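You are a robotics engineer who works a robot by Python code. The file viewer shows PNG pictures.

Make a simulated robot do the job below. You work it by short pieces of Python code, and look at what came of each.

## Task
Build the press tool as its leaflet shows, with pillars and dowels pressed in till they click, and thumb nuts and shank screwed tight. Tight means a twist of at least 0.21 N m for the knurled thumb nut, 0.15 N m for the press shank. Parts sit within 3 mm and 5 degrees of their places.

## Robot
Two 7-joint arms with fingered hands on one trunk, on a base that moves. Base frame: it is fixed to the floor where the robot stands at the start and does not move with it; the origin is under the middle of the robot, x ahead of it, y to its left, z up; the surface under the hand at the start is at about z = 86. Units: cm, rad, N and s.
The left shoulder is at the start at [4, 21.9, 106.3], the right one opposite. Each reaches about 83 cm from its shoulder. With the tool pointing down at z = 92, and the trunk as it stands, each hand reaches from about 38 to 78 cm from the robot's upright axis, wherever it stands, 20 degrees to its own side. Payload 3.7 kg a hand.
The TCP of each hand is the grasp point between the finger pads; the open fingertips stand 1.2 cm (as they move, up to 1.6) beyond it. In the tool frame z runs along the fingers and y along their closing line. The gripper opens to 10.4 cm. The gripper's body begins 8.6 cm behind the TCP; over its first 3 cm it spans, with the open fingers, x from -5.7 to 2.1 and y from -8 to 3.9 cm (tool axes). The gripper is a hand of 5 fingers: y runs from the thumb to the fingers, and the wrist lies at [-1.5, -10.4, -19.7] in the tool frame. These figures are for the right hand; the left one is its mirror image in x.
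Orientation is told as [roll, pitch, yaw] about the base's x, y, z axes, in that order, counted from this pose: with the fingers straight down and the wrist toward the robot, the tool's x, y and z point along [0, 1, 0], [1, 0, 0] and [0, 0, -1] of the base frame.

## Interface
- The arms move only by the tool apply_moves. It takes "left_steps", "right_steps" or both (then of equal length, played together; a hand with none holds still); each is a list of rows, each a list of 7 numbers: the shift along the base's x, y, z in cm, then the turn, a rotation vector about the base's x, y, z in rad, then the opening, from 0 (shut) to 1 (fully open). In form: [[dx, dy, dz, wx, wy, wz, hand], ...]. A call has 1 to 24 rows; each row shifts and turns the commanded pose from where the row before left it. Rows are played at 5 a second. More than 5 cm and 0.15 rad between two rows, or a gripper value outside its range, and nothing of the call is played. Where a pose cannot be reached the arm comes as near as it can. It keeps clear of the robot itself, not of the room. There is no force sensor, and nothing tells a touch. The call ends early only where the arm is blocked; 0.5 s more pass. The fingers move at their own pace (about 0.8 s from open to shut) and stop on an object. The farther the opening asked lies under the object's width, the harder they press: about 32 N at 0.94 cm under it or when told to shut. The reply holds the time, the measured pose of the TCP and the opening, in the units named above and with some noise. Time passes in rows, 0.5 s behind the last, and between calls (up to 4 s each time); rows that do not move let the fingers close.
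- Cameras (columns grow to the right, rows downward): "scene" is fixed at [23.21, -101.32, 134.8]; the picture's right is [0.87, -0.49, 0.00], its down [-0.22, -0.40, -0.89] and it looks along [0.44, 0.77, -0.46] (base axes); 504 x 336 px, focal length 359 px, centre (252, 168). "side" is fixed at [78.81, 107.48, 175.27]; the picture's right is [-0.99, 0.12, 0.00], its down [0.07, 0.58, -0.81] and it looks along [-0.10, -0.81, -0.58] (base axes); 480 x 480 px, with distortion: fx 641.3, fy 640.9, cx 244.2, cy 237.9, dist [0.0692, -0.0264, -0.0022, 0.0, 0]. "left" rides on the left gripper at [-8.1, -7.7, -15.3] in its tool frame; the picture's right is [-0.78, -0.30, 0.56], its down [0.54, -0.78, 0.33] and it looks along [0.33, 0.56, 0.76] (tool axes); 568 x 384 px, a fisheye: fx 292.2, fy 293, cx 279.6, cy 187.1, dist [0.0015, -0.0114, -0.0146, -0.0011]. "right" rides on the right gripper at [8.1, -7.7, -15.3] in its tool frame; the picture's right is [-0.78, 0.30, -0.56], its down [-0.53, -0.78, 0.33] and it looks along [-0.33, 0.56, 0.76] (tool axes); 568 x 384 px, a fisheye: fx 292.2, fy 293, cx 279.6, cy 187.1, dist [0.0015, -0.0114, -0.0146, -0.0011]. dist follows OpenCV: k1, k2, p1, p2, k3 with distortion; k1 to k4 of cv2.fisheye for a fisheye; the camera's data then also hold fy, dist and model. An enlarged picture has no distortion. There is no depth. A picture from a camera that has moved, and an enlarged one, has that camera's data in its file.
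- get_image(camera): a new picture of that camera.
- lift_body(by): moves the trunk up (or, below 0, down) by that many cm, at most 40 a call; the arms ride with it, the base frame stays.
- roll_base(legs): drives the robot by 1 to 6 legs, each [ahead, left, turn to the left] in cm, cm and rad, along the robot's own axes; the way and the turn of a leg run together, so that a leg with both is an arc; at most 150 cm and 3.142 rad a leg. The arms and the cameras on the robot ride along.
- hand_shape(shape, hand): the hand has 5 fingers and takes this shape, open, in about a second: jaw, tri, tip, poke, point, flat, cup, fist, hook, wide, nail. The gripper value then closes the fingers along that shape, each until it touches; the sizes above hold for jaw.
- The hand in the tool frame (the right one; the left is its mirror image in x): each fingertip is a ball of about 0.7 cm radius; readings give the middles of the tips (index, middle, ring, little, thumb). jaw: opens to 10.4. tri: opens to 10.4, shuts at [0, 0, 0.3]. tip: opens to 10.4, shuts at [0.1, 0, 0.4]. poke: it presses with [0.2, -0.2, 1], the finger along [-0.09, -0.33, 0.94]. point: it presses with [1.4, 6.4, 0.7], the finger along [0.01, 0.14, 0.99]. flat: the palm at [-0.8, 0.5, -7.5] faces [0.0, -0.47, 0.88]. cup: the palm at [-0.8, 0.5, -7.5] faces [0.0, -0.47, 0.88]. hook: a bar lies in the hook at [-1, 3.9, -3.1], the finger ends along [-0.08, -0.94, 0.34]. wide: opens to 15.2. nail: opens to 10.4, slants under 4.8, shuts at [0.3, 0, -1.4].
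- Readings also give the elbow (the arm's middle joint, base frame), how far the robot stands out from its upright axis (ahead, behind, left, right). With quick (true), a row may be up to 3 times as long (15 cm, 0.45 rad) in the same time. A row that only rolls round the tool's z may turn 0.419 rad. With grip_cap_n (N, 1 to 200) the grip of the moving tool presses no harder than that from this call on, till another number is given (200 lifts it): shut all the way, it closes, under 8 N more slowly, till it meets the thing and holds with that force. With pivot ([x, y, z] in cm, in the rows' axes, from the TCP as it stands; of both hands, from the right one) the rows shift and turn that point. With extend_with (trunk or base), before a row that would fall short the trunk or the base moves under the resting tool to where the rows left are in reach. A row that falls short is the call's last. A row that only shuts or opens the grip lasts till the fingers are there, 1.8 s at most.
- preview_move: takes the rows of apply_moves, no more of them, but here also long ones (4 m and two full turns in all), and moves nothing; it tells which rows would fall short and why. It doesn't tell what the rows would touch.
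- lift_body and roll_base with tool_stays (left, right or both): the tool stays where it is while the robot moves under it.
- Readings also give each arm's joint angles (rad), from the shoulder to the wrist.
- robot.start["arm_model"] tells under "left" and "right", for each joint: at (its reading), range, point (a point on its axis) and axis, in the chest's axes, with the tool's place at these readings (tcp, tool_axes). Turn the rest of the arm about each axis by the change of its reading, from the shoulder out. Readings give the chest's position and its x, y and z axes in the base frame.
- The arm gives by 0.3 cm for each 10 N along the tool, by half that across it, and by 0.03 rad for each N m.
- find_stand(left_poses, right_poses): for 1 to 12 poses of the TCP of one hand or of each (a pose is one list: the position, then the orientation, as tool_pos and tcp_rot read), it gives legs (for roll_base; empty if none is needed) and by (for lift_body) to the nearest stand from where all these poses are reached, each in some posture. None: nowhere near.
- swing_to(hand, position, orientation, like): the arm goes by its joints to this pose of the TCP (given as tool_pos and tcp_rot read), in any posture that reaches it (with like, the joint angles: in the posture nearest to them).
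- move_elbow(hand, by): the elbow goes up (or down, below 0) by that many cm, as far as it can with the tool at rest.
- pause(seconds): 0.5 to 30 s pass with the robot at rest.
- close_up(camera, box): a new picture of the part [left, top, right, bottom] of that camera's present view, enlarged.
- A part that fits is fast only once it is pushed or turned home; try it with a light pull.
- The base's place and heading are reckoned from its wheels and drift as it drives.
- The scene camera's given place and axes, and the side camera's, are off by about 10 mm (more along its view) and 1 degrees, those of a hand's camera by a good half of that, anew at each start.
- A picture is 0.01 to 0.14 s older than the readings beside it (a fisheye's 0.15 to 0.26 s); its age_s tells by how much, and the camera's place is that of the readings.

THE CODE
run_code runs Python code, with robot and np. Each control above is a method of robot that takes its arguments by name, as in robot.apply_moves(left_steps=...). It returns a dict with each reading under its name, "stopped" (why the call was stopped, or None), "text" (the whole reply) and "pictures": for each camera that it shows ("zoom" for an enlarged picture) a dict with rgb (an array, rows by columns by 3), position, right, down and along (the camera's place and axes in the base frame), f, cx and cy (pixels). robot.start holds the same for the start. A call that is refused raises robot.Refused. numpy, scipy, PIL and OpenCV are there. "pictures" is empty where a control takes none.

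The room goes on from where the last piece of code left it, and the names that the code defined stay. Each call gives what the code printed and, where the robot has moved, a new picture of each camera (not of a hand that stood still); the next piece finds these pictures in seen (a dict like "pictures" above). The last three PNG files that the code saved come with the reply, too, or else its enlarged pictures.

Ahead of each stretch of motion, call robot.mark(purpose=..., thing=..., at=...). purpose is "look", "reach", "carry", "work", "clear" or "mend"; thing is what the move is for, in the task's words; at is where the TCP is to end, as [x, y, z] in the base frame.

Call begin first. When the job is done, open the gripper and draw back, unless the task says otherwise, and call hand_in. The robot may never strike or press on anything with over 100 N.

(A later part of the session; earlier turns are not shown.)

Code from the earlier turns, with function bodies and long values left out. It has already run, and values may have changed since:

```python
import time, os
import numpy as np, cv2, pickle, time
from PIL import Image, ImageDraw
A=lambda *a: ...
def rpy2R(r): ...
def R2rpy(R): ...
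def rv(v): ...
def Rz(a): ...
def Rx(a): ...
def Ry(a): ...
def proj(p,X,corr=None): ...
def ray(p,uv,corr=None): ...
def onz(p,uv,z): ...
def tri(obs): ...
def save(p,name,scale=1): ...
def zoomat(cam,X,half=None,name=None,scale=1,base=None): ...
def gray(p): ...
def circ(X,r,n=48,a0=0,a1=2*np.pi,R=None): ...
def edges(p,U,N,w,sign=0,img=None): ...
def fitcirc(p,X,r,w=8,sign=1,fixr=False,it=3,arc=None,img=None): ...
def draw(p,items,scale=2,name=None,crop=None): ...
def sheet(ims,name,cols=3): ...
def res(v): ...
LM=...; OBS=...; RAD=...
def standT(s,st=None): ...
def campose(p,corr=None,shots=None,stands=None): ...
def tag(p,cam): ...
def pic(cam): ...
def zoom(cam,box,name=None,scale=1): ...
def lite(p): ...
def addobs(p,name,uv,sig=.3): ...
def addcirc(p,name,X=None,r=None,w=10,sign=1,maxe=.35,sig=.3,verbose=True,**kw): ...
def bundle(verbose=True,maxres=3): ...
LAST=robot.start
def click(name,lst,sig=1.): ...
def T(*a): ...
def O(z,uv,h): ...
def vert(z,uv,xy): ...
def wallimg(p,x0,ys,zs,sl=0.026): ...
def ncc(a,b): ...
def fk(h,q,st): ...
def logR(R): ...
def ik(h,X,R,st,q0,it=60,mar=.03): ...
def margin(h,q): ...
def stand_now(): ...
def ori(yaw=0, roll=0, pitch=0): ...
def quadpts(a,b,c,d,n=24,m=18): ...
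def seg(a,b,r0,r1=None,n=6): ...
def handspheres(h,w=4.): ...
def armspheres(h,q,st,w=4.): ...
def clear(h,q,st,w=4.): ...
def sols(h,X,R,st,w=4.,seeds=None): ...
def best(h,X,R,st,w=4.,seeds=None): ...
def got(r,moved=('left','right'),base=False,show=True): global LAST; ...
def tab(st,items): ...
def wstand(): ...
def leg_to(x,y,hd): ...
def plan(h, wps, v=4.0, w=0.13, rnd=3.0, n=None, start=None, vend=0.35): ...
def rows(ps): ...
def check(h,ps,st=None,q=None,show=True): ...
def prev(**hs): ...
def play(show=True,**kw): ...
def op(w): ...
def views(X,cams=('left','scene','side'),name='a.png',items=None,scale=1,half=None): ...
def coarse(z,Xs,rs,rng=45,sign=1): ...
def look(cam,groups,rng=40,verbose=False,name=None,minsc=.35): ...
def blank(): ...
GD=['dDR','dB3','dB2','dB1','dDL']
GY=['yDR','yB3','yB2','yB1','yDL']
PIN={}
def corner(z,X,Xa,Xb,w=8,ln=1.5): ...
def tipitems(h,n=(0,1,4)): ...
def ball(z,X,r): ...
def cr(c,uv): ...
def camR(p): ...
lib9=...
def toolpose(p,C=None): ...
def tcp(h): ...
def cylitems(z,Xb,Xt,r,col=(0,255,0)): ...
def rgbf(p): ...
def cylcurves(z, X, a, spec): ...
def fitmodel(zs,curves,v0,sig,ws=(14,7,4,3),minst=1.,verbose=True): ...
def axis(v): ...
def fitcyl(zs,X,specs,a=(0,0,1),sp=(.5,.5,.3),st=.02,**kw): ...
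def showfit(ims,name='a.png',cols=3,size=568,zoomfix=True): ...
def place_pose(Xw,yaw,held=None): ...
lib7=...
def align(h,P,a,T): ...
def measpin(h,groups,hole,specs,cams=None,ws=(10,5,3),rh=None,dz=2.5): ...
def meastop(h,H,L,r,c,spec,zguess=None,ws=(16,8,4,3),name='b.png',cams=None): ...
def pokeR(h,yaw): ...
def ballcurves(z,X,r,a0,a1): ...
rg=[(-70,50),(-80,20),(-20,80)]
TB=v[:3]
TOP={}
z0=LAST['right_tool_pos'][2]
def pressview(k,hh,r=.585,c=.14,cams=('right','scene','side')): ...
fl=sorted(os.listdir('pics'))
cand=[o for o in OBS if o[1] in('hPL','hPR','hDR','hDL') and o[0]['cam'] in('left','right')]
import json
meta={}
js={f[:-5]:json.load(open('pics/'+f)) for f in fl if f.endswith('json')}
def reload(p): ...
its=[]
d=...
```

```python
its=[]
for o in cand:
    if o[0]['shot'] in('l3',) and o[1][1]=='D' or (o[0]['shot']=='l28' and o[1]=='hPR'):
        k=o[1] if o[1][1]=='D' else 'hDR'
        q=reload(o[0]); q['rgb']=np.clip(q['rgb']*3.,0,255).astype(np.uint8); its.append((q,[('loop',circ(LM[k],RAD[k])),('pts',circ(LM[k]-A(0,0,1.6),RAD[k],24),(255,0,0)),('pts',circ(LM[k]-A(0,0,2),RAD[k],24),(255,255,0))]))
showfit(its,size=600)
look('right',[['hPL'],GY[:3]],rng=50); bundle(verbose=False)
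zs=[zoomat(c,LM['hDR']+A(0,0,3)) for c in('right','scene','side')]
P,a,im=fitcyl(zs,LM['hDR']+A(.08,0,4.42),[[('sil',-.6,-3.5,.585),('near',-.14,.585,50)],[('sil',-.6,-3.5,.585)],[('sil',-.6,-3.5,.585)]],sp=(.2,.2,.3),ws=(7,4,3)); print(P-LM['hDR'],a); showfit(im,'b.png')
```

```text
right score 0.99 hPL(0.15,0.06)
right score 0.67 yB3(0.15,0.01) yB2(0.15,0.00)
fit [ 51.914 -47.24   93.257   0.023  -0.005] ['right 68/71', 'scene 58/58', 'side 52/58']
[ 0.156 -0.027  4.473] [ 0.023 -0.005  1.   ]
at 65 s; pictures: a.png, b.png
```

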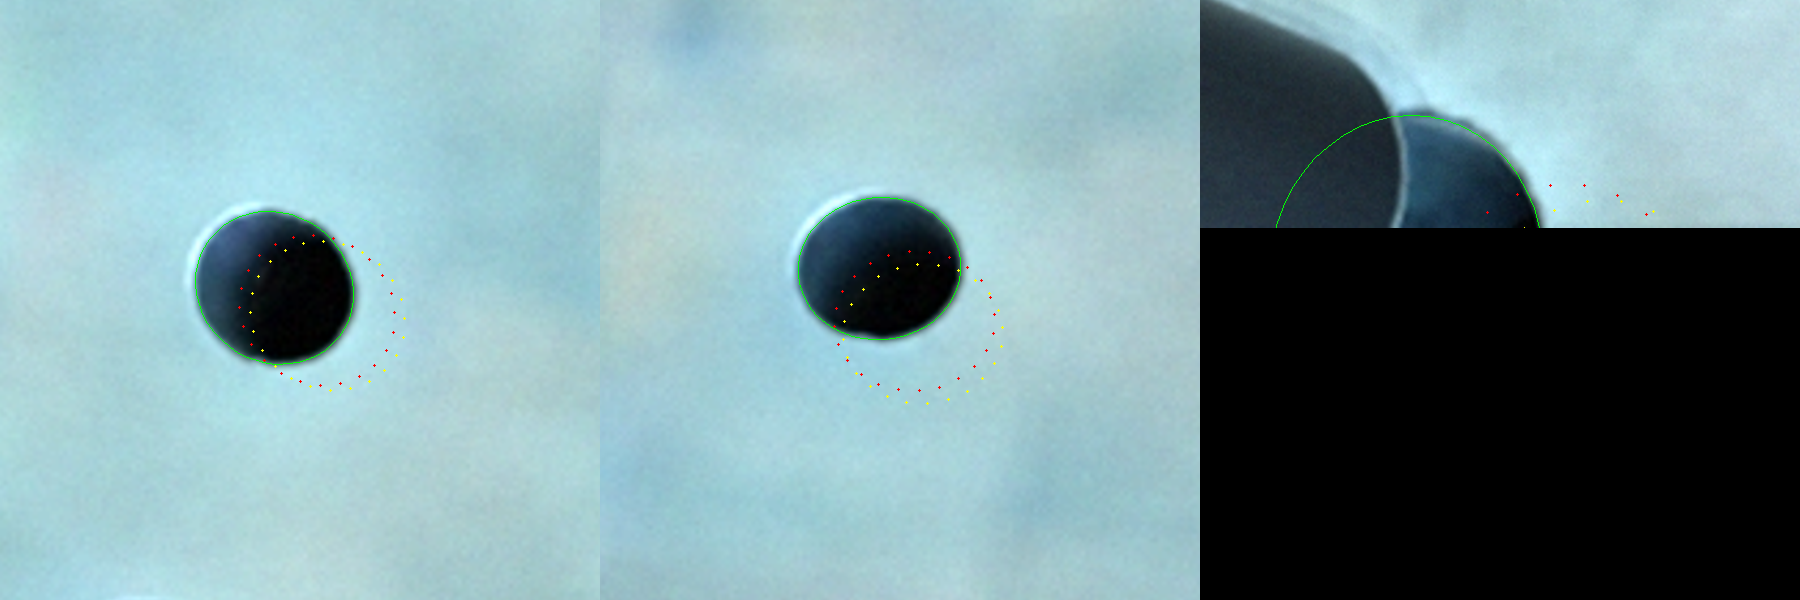

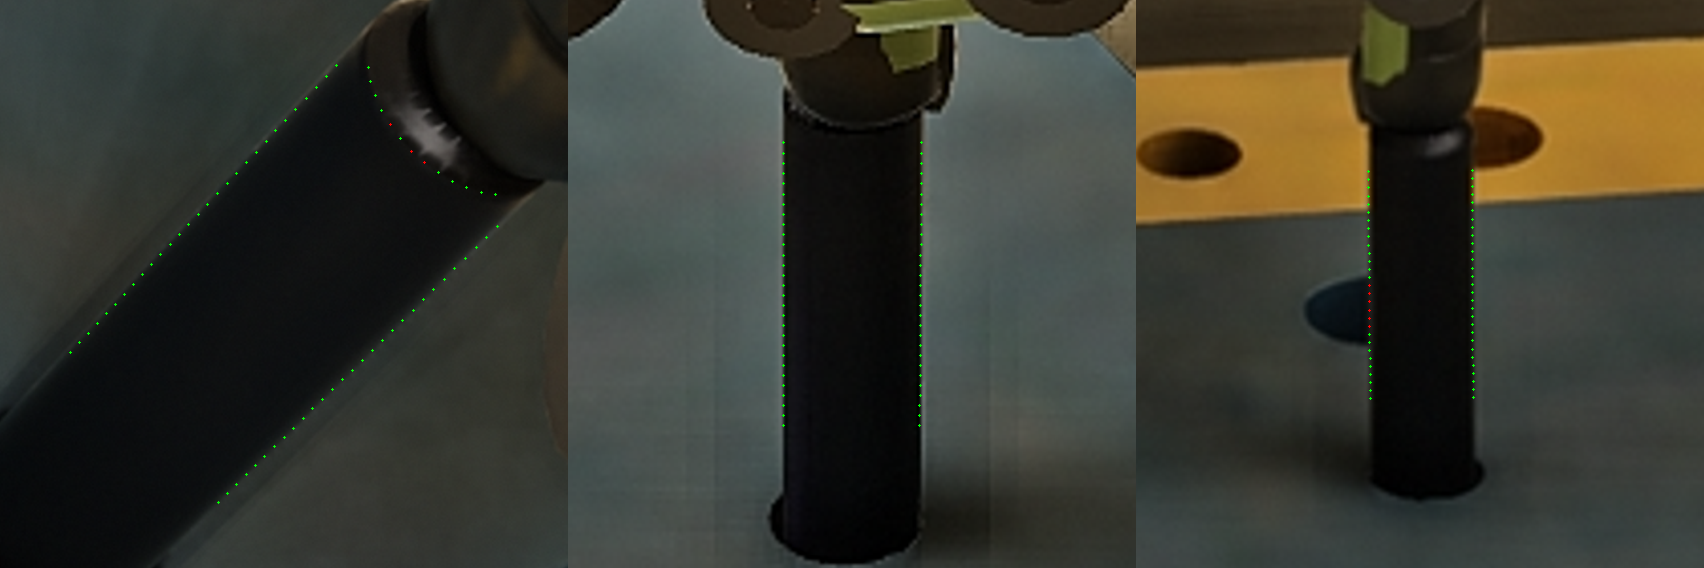

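```python
z1=LAST['right_tool_pos'][2]
play(right=[[-.1,0.02,-.25,0,0,0,1],[-.08,0,-.25,0,0,0,1],[-.04,0,-.25,0,0,0,1]]); print(LAST['right_fingertips'][0],'moved',LAST['right_tool_pos'][2]-z1)
def pressmeas(k,hh,r=.585,c=.14,lms=None,cams=('right','scene','side'),ln=3.):
    look('right',lms or [['hPL'],GY[:3]],rng=50); bundle(verbose=False)
    zs=[zoomat(c_,LM[k]+A(0,0,hh-1.5)) for c_ in cams]
    P,a,im=fitcyl(zs,LM[k]+A(0,0,hh),[[('sil',-.6,-.5-ln,r),('near',-c,r,50)]]+[[('sil',-.6,-.5-ln,r)]]*(len(zs)-1),sp=(.2,.2,.3),ws=(14,7,4,3)); print(P-LM[k],a); showfit(im,'b.png'); return P
P=pressmeas('hDR',4.47+LAST['right_tool_pos'][2]-z1)
```

```text
t 66.3 stopped None chest [18.94, -0.63, 122.26]
  right [51.95, -47.33, 93.54] [0.091, -0.351, -0.179] w 0.02 q [1.206, 0.754, -1.517, 1.677, 0.864, -0.447, 0.599] elb [5.97, -49.14, 113.42]
  ! ["right joints allow a turn about the tool's z of: [2.967, -0.175]"]
[0.19, 0.19, 0.38] moved -0.5300000000000011
right score 0.99 hPL(-0.06,0.08)
right score 0.69 yB3(-0.02,0.18) yB2(-0.01,0.18)
fit [ 51.811 -47.25   92.8     0.007  -0.005] ['right 67/71', 'scene 58/58', 'side 54/58']
[ 0.058 -0.03   4.019] [ 0.007 -0.005  1.   ]
at 67 s; pictures: scene, right, side, b.png
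```

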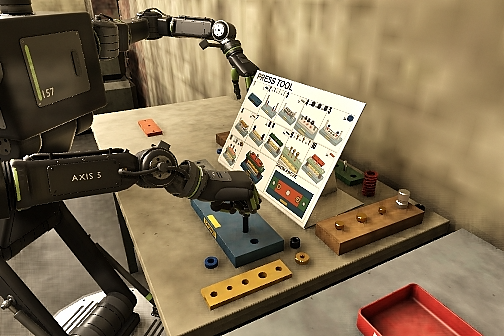

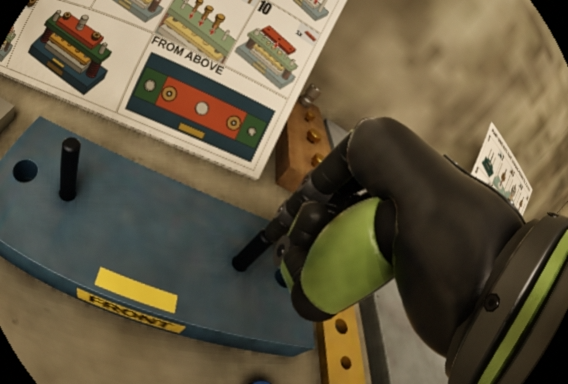

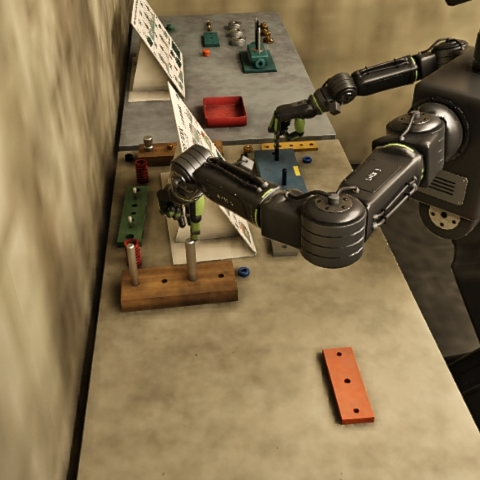

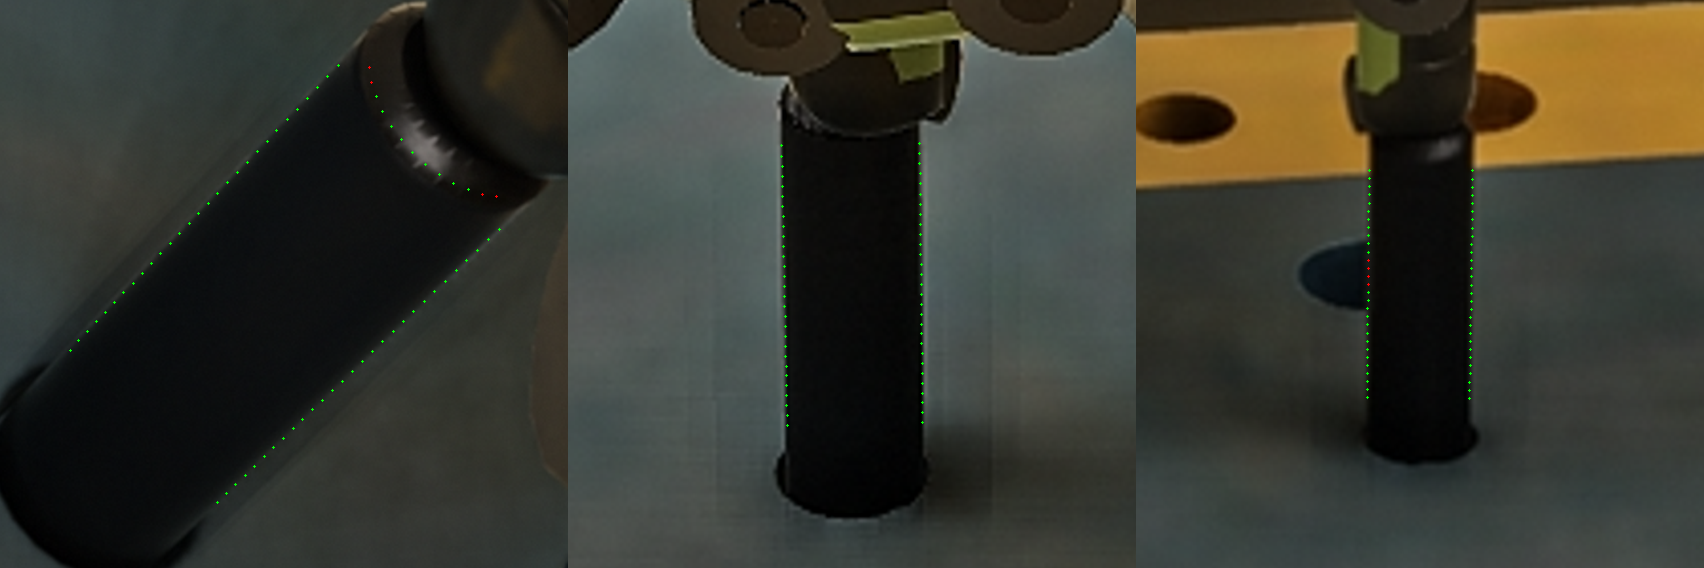

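```python
z1=LAST['right_tool_pos'][2]
play(right=[[-.05,0,-.2,0,0,0,1],[-.05,0,-.2,0,0,0,1]],rest=False); print('moved',LAST['right_tool_pos'][2]-z1)
# commanded pose = pose at the hover plus all rows since
Xc=A(51.639,-47.089,96.015)+A(d[0]-.32,d[1]+.02,-2.95-.75-.4); T=TOP['hDL']+A(0,0,.665+.8)
robot.mark(purpose='reach',thing='left dowel (to press)',at=list(map(float,T)))
X,R=tcp('right'); ps=plan('right',[(X+A(0,0,4.2),None,None,2.5),(X+T-Xc+A(0,0,.8),None,None,3.5),(X+T-Xc,None,None,1)],rnd=2.5)
play(right=ps); look('right',[['hPL'],['dDR','dB3','dB2']],rng=50); bundle(verbose=False); X,R=tcp('right'); tip=X+R@A(LAST['right_fingertips'][0])
def measball(tip):
    zs=[zoomat(c,tip) for c in('right','scene','side')]
    v,ims=fitmodel(zs,lambda i,z,v:ballcurves(z,v[:3],v[3],*rg[i]),[*tip,.665],[.3,.3,.3,.01]); return v[:3],ims
TB,ims=measball(tip); print(TB-tip,TB-TOP['hDL'])
zs=[zoomat(c,LM['hDR']+A(0,0,3)) for c in('scene','side')]
P,a,im=fitcyl(zs,LM['hDR']+A(0,0,4.0),[('top',0,.585,.14,60),('sil',-.4,-3.5,.585)],sp=(.2,.2,.3)); print(P-LM['hDR'],a); showfit(ims+im)
```

```text
t 67.6 stopped None chest [18.83, -0.57, 122.24]
  right [52.0, -47.42, 93.36] [0.097, -0.356, -0.179] w 0.02 q [1.204, 0.752, -1.518, 1.67, 0.873, -0.438, 0.593] elb [6.51, -49.33, 113.6]
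  ! ["right joints allow a turn about the tool's z of: [2.967, -0.175]"]
moved -0.1599999999999966
t 70.2 stopped None chest [19.14, -0.72, 122.2]
  right [63.93, -25.29, 95.06] [0.097, -0.333, -0.181] w 0.02 q [1.112, 0.169, -1.442, 1.679, 0.38, -0.96, 1.049] elb [22.19, -41.74, 108.6]
  ! ["right joints allow a turn about the tool's z of: [1.396, -0.698]"]
right ['hPL'] out of view
right score 0.99 dDR(0.11,0.02) dB3(0.11,0.02) dB2(0.11,0.01)
fit [ 63.732 -25.419  94.712   0.67 ] ['right 18/20', 'scene 19/20', 'side 13/20']
[-0.044 -0.164  0.013] [11.661  8.584  1.378]
fit [ 51.484 -47.577  93.061  -0.031  -0.024] ['scene 78/78', 'side 18/78']
[-0.253 -0.354  4.28 ] [-0.031 -0.024  0.999]
at 71 s; pictures: scene, right, side, a.png
```

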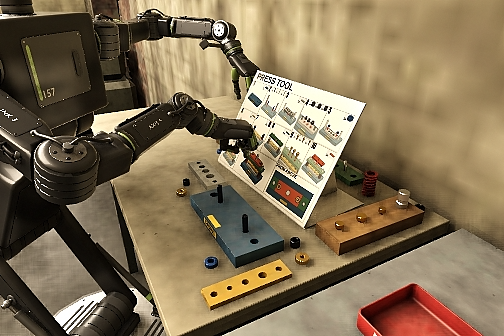

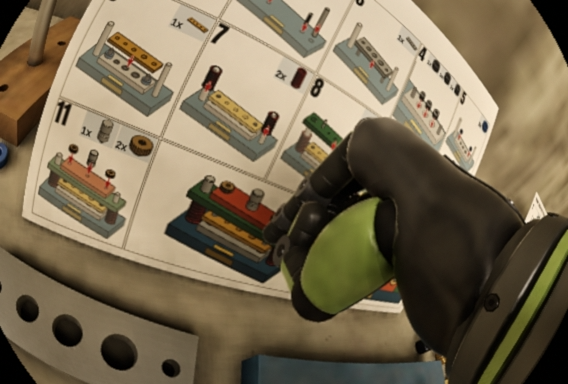

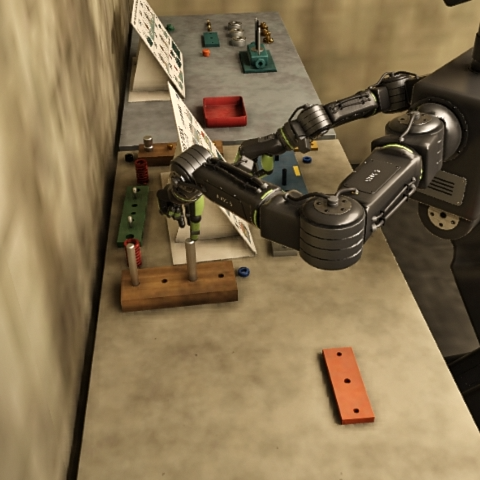

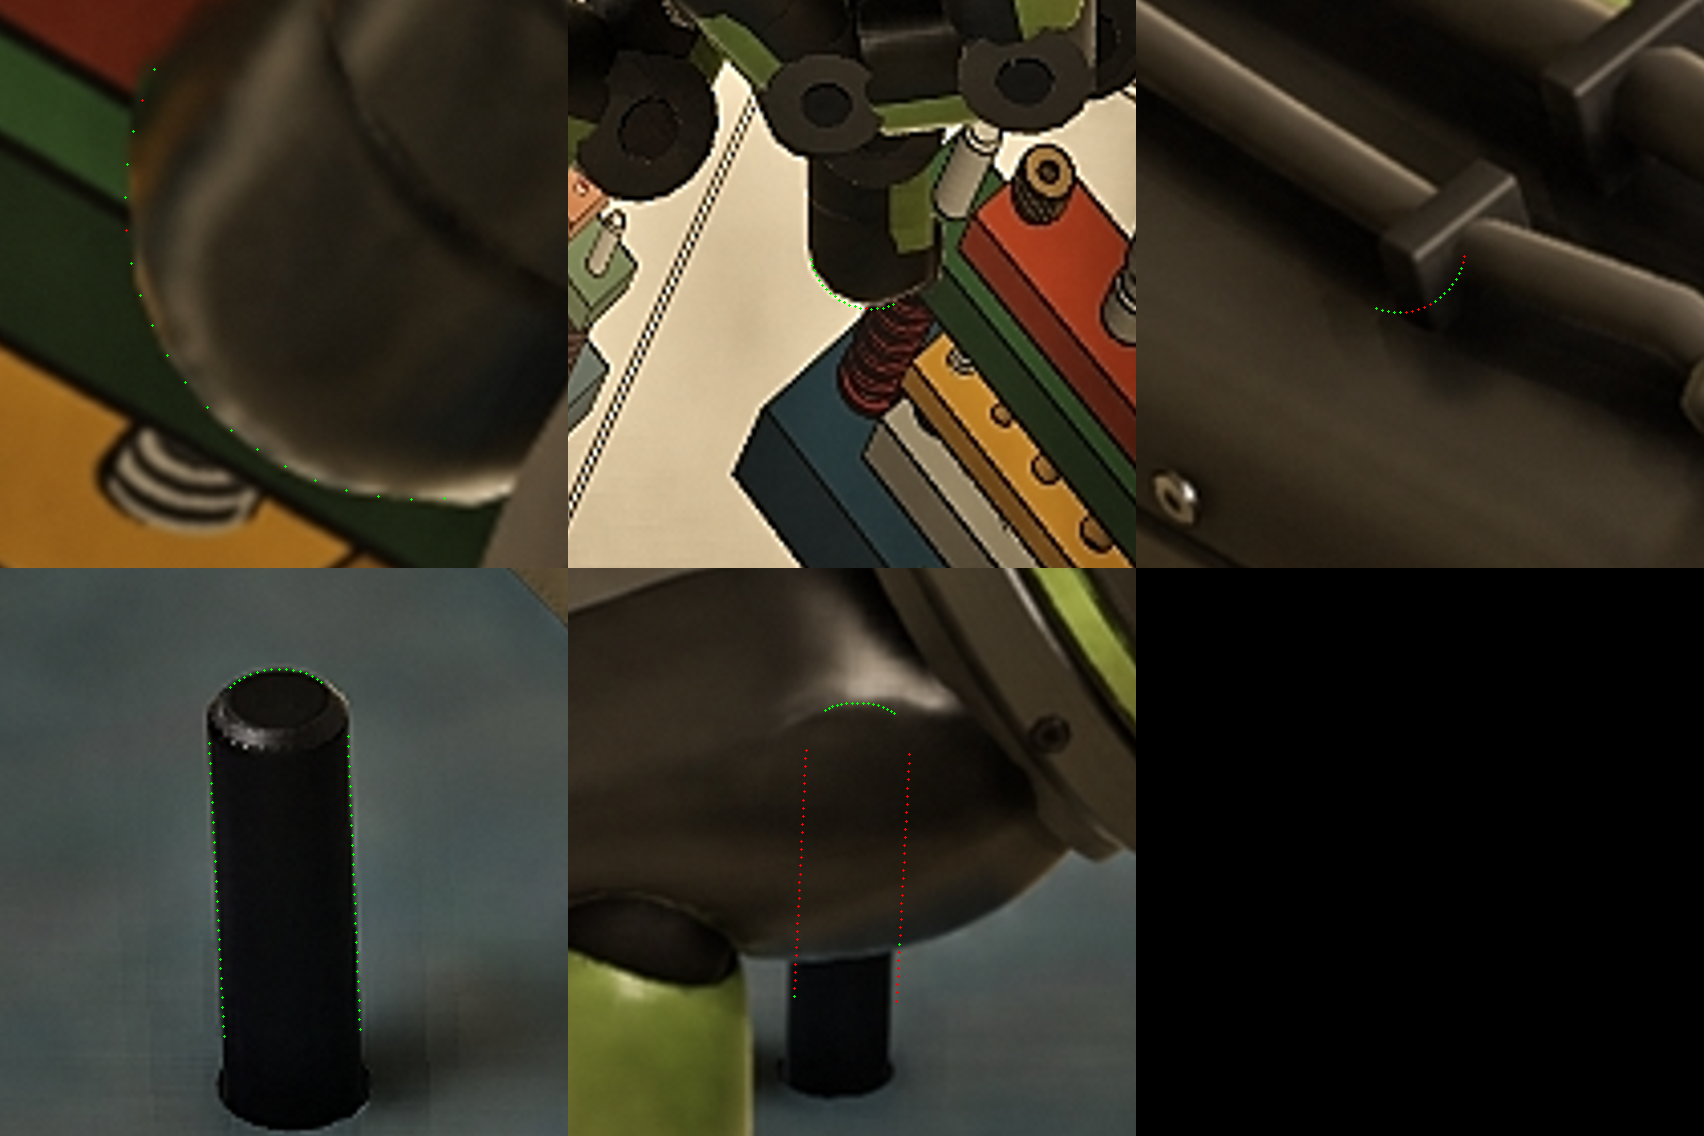

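```python
lib7=lib7.replace("    return q\ndef prev","    check.worst=worst\n    return q\ndef prev")
lib7+=r'''
def go(h,wps,minleaf=1.5,minwall=.8,show=True,rest=True,cap=None,preview=True,**kw):
    ps=plan(h,wps,**kw); check(h,ps,show=show); w=check.worst
    print('to',ps[-1][0],np.degrees(R2rpy(ps[-1][1])))
    assert w['leaf'][0]>minleaf and w['wall'][0]>minwall,('too near',w)
    if preview and len(ps)>4: assert prev(**{h:ps}),'out of reach'
    return play(**{h:ps},show=show,rest=rest,**({'grip_cap_n':cap} if cap else {}))
'''
open('lib7.py','w').write(lib7); exec(lib7); exec(lib9)
def f_():
    X,R=tcp('right'); T=TOP['hDL']+A(0,0,.665+.8); Xn=X+T-TB
    robot.mark(purpose='mend',thing='left dowel (to press)',at=list(map(float,Xn)))
    go('right',[(Xn+A(2,1.5,1.5),None,None),(Xn,None,None,1.5)],rnd=2)
f_()
look('right',[['hPL'],['dDR','dB3','dB2']],rng=50); bundle(verbose=False); X,R=tcp('right'); tip=X+R@A(LAST['right_fingertips'][0])
TB,ims=measball(tip); print(TB-tip,TB-LM['hDL'])
zs=[zoomat('scene',LM['hDR']+A(0,0,3))]
P,a,im=fitcyl(zs,LM['hDR']+A(0,0,4.0),[('top',0,.585,.14,60),('sil',-.4,-3.5,.585)],sp=(.02,.02,.3),st=.005); print(P-LM['hDR'],a); showfit(ims+im)
```

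```text
right 7 rows {'leaf': (-0.52, 0), 'wall': (28.64, 0), 'chest': (7.42, 0), 'armz': (102.62, 0), '-err': (-0.02, 7), 'jm': (0.49, 7)} q [ 1.081  0.637 -1.426  2.019  0.458 -0.842  0.988] elb [  9.049 -47.359 110.05 ]
to [ 52.01  -34.174  95.055] [  5.527 -19.116 -10.737]
Traceback (most recent call last):
  File "code66", line 16, in <module>
    f_()
    ~~^^
  File "code66", line 15, in f_
    go('right',[(Xn+A(2,1.5,1.5),None,None),(Xn,None,None,1.5)],rnd=2)
    ~~^^^^^^^^^^^^^^^^^^^^^^^^^^^^^^^^^^^^^^^^^^^^^^^^^^^^^^^^^^^^^^^^
AssertionError: ('too near', {'leaf': (-0.52, 0), 'wall': (28.64, 0), 'chest': (7.42, 0), 'armz': (102.62, 0), '-err': (-0.02, 7), 'jm': (0.49, 7)})
at 71 s; pictures: none, as the robot has not moved
```

```python
lib7=lib7.replace("c=clear(h,q,st,g*10.3)","c=clear(h,q,st,0 if LAST[h+'_shape'] in('poke','fist') else g*10.3)")
open('lib7.py','w').write(lib7); exec(lib7); exec(lib9)
f_()
look('right',[['hPL'],['dDR','dB3','dB2']],rng=50); bundle(verbose=False); X,R=tcp('right'); tip=X+R@A(LAST['right_fingertips'][0])
TB,ims=measball(tip); print(TB-tip,TB-LM['hDL'])
zs=[zoomat('scene',LM['hDR']+A(0,0,3))]
P,a,im=fitcyl(zs,LM['hDR']+A(0,0,4.0),[('top',0,.585,.14,60),('sil',-.4,-3.5,.585)],sp=(.02,.02,.3),st=.005); print(P-LM['hDR'],a); showfit(ims+im)
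```

```text
right 7 rows {'leaf': (2.59, 0), 'wall': (32.41, 0), 'chest': (7.42, 0), 'armz': (102.62, 0), '-err': (-0.02, 7), 'jm': (0.49, 7)} q [ 1.081  0.637 -1.426  2.019  0.458 -0.842  0.988] elb [  9.049 -47.359 110.05 ]
to [ 52.01  -34.174  95.055] [  5.527 -19.116 -10.737]
preview: ['every row is in reach']
t 73.2 stopped None chest [19.0, -0.8, 122.29]
  right [52.4, -33.95, 95.22] [0.097, -0.333, -0.181] w 0.02 q [1.087, 0.621, -1.428, 2.007, 0.456, -0.846, 0.993] elb [9.06, -47.6, 110.04]
  ! ["right joints allow a turn about the tool's z of: [1.396, -0.524]"]
right score 0.99 hPL(0.11,0.06)
right score 0.99 dDR(0.11,0.05) dB3(0.12,0.05) dB2(0.13,0.05)
fit [ 52.265 -34.028  94.791   0.66 ] ['right 15/20', 'scene 20/20', 'side 20/20']
[-0.072 -0.15   0.045] [ 0.261 -0.005  6.007]
fit [ 51.688 -47.205  92.776  -0.007   0.004] ['scene 78/78']
[-0.041  0.02   3.993] [-0.007  0.004  1.   ]
at 74 s; pictures: scene, right, side, a.png
```

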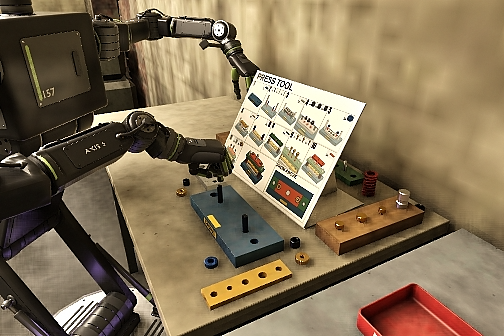

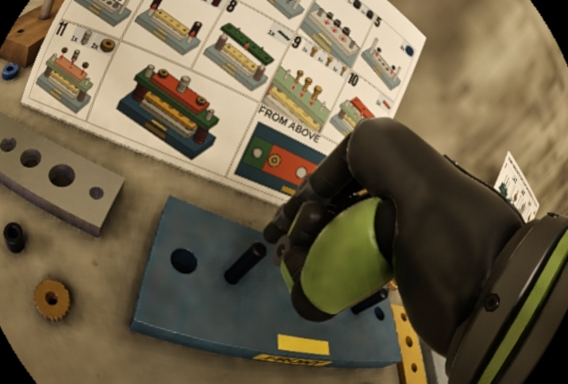

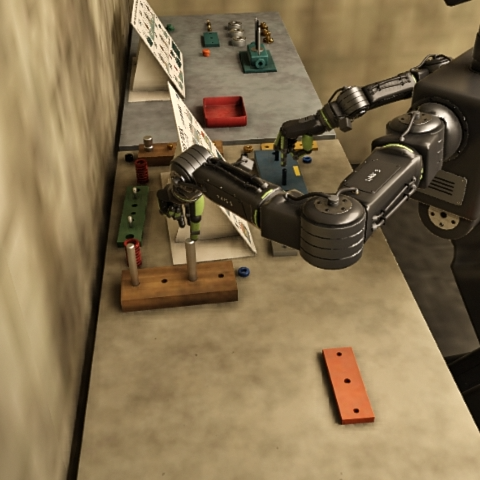

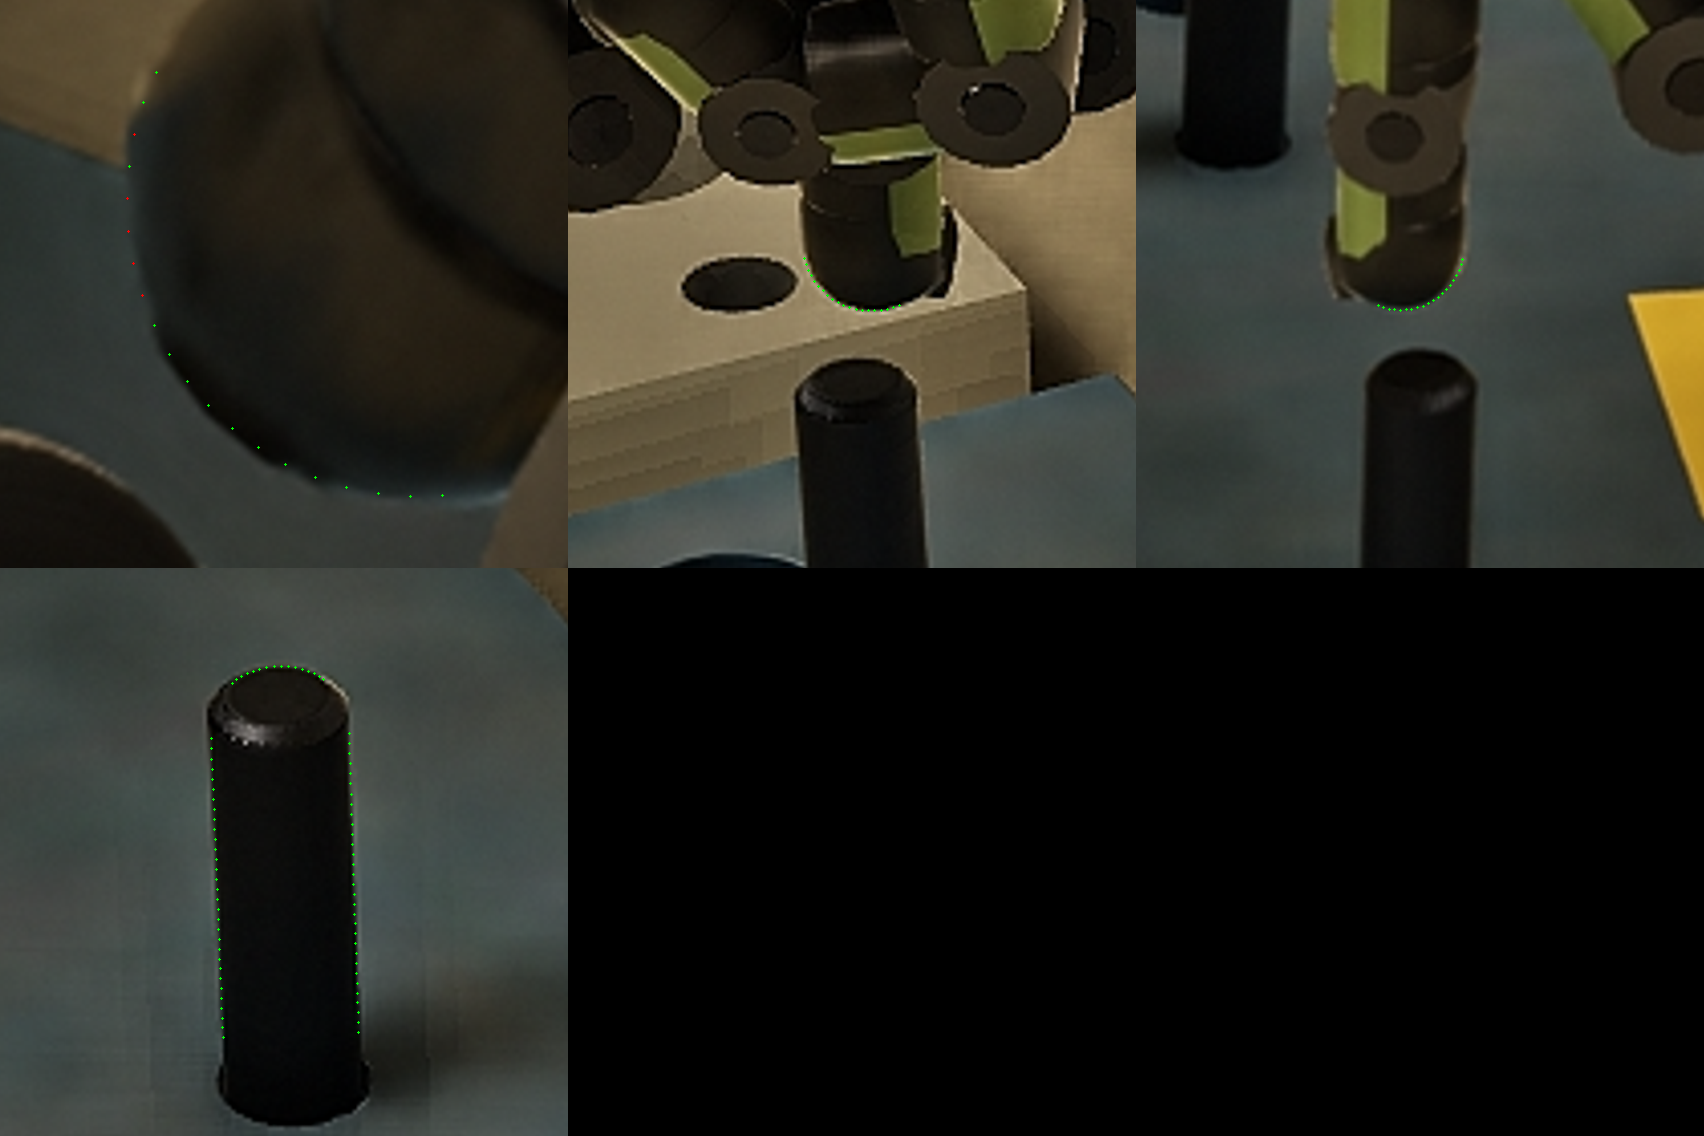

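```python
robot.mark(purpose='work',thing='left dowel (press till it clicks)',at=[52.1,-34.1,93.4])
z1=LAST['right_tool_pos'][2]
play(right=[[-.3,0,-.4,0,0,0,1],[0,0,-.4,0,0,0,1],[-.05,0,-.35,0,0,0,1],[-.05,0,-.35,0,0,0,1],[-.05,0,-.35,0,0,0,1],[-.05,0,-.35,0,0,0,1],[-.05,0,-.35,0,0,0,1]]); print(LAST['right_fingertips'][0],'moved',LAST['right_tool_pos'][2]-z1)
P=pressmeas('hDL',4.0,lms=[['hPL'],['dDR','dB3','dB2']])
```

```text
t 75.4 stopped None chest [18.84, -0.69, 122.27]
  right [52.21, -34.17, 93.52] [0.096, -0.349, -0.179] w 0.02 q [1.037, 0.628, -1.428, 1.99, 0.398, -0.806, 0.995] elb [8.84, -47.2, 108.71]
  ! ["right joints allow a turn about the tool's z of: [2.269, -0.873]"]
[0.24, 0.15, 0.33] moved -1.730000000000004
right score 0.99 hPL(0.01,0.11)
right score 0.99 dDR(0.01,0.09) dB3(0.02,0.08) dB2(0.03,0.08)
fit [ 52.039 -34.04   92.763   0.006   0.006] ['right 68/71', 'scene 57/58', 'side 58/58']
[ 0.039 -0.014  3.979] [0.006 0.006 1.   ]
at 76 s; pictures: scene, right, side, b.png
```

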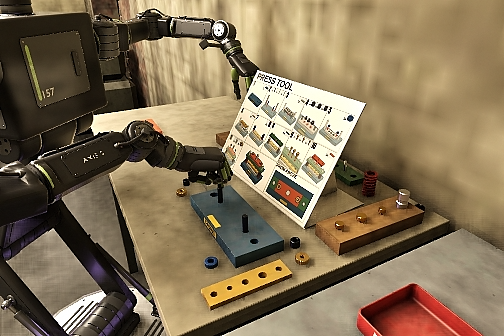

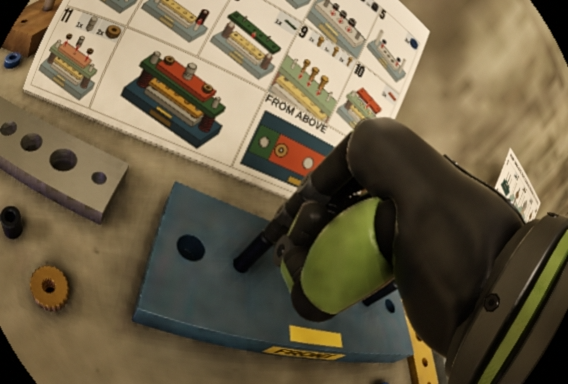

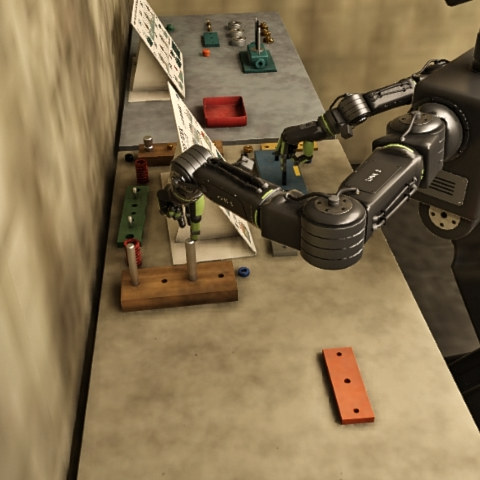

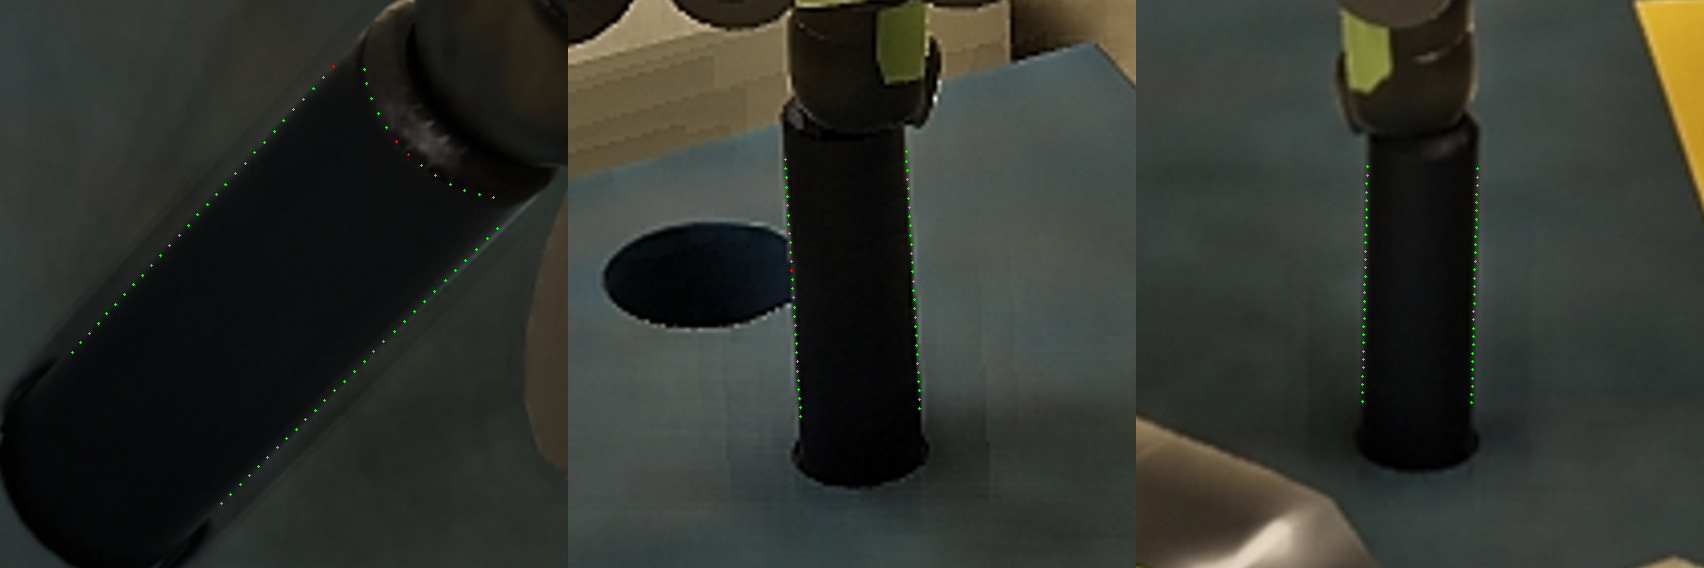

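```python
def f_():
    X,R=tcp('right'); robot.mark(purpose='clear',thing='left dowel',at=[29,-55,106])
    play(right=[[-.03,0,-.25,0,0,0,1]],rest=False,show=False)
    go('right',[(X+A(0,0,6),None,None,2.5),((40,-44,104),pokeR('right',-15),None),((30,-55,107),pokeR('right',-25),None)],rnd=4)
f_()
look('left',[GD,['rk1']],rng=50); bundle(verbose=False)
def measrack(k,r,cams=('left','side'),c=.2):
    D=PIN[k]; zs=[zoomat(c_,D-A(0,0,3 if c_=='left' else 4.5)) for c_ in cams]
    P,a,ims=fitcyl(zs,D,[('sil',-.4,-9,r),('top',0,r,c,70)],sp=(.4,.4,.1),st=.02); PIN[k]=P; X,R=tcp('left'); print('pin',P,a,'in tool',(P-X)@R); showfit(ims); return P,a
P,a=measrack('thick',.985)
```

```text
right 12 rows {'leaf': (12.21, 0), 'wall': (43.82, 0), 'chest': (12.03, 0), 'armz': (103.02, 0), '-err': (-0.01, 5), 'jm': (0.29, 7)} q [ 1.338  1.476 -1.341  2.104  1.324 -0.612  0.383] elb [-14.382 -43.014 121.723]
to [ 30. -55. 107.] [  5.469 -19.263 -25.929]
preview: ['every row is in reach']
t 79.5 stopped None chest [18.84, -0.89, 122.09]
  right [29.68, -55.1, 105.92] [0.097, -0.325, -0.448] w 0.02 q [1.269, 1.487, -1.29, 2.112, 1.316, -0.607, 0.382] elb [-14.55, -43.25, 121.58]
  ! ["right joints allow a turn about the tool's z of: [2.443, 0.0]"]
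left score 0.99 dDR(-0.09,-0.16) dB3(-0.10,-0.16) dB2(-0.10,-0.14) dB1(-0.10,-0.13) dDL(-0.10,-0.12)
left score 0.93 rk1(-0.04,-0.07)
fit [78.125  1.835 99.157  0.002 -0.004] ['left 142/191', 'side 177/191']
pin [78.125  1.835 99.157] [ 0.002 -0.004  1.   ] in tool [ 0.376 -0.166  2.864]
at 80 s; pictures: scene, right, side, a.png
```

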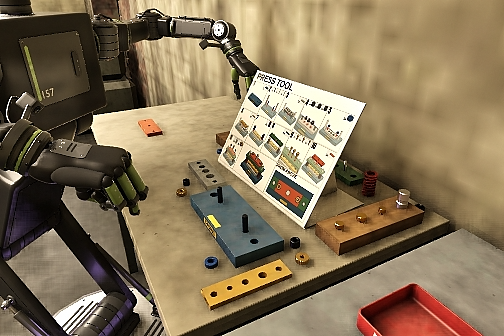

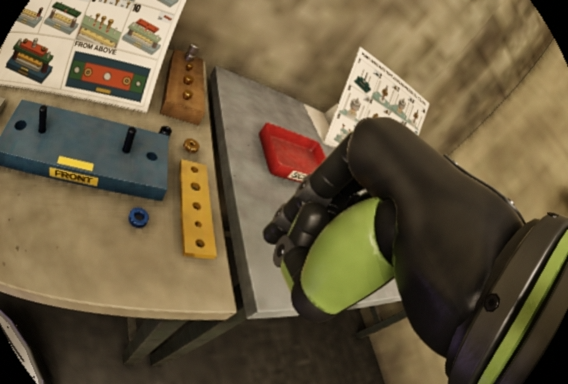

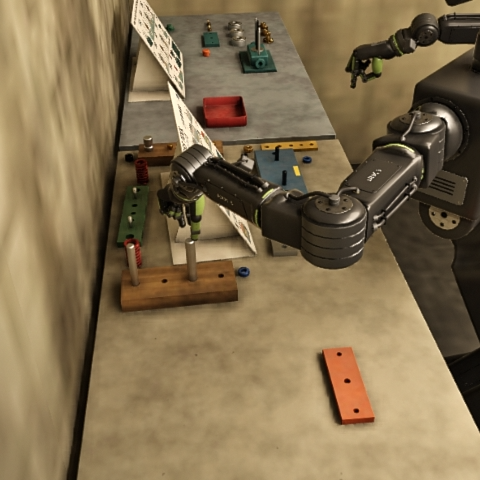

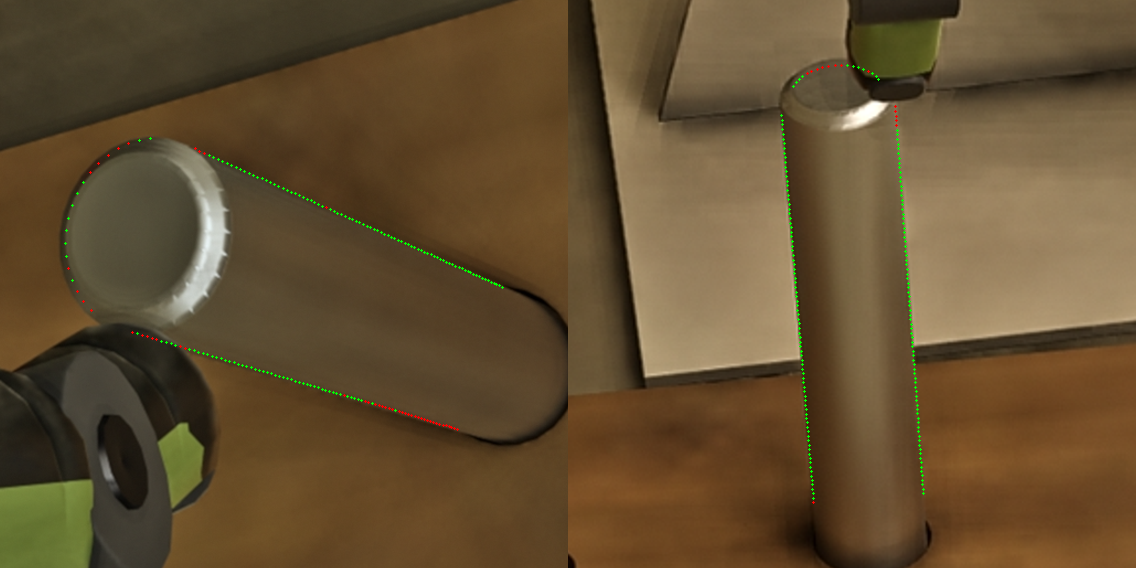

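```python
def grabpin(k,r,zg,cap,wopen,thing,c=.2):
    D=PIN[k]; X,R=tcp('left'); yaw=np.degrees(R2rpy(R)[2]); Rg=ori(yaw); Xg=A(D[0],D[1],zg)-Rg@A(0,.03,0)
    robot.mark(purpose='reach',thing=thing,at=list(map(float,Xg)))
    go('left',[(Xg+A(0,0,min(2.6,X[2]-zg-.1)),Rg,op(wopen),2),(Xg,None,None,2)],rnd=1,preview=False,show=False)
    look('left',[['rk1'],GD],rng=50); bundle(verbose=False); X,R=tcp('left')
    z=zoomat('left',D-A(0,0,2)); P,a,ims=fitcyl([z],D,[('sil',-.4,-7,r),('top',0,r,c,70)],sp=(.5,.5,.02),st=.005); t=(P-X)@R; print('in tool',t); showfit(ims)
    assert abs(t[0])<.5 and abs(t[1])<.5
    d=R@A(t[0],t[1]-.03,0)*(.8 if np.hypot(t[0],t[1])>.1 else 0)
    play(left=[[d[0],d[1],0,0,0,0,op(wopen-.4)],[0,0,0,0,0,0,0.]],grip_cap_n=cap,hold=1); print(LAST['left_fingertips'])
    views(X,cams=('left','side'),name='b.png',scale=1.2)
PIN['thick'][2]=99.24
grabpin('thick',.985,98.0,12,3.6,'thick pillar')
```

```text
to [78.117  1.864 98.   ] [  0.      0.    -75.038]
left score 0.78 rk1(0.01,-0.01)
left score 0.99 dDR(0.06,0.04) dB3(0.06,0.02) dB2(0.06,0.02) dB1(0.06,0.01) dDL(0.06,0.01)
fit [78.037  1.916 99.342  0.01  -0.005] ['left 136/151']
in tool [-0.231 -0.077 -1.382]
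t 83.6 stopped None chest [18.86, -0.89, 122.09]
  left [77.91, 2.45, 98.05] [0.003, 0.001, -1.302] w 1.3 q [1.384, 1.747, -1.559, 1.876, 1.84, -0.801, -0.489] elb [58.11, 35.52, 122.86]
  ! ["left joints allow a turn about the tool's z of: [2.793, -2.967]"]
[[-0.75, 1.32, 0.37], [0.92, 1.42, 0.37], [2.41, -0.7, -6.38], [3.59, -0.74, -6.89], [0.06, -1.53, 0.33]]
at 84 s; pictures: scene, left, side, a.png, b.png
```

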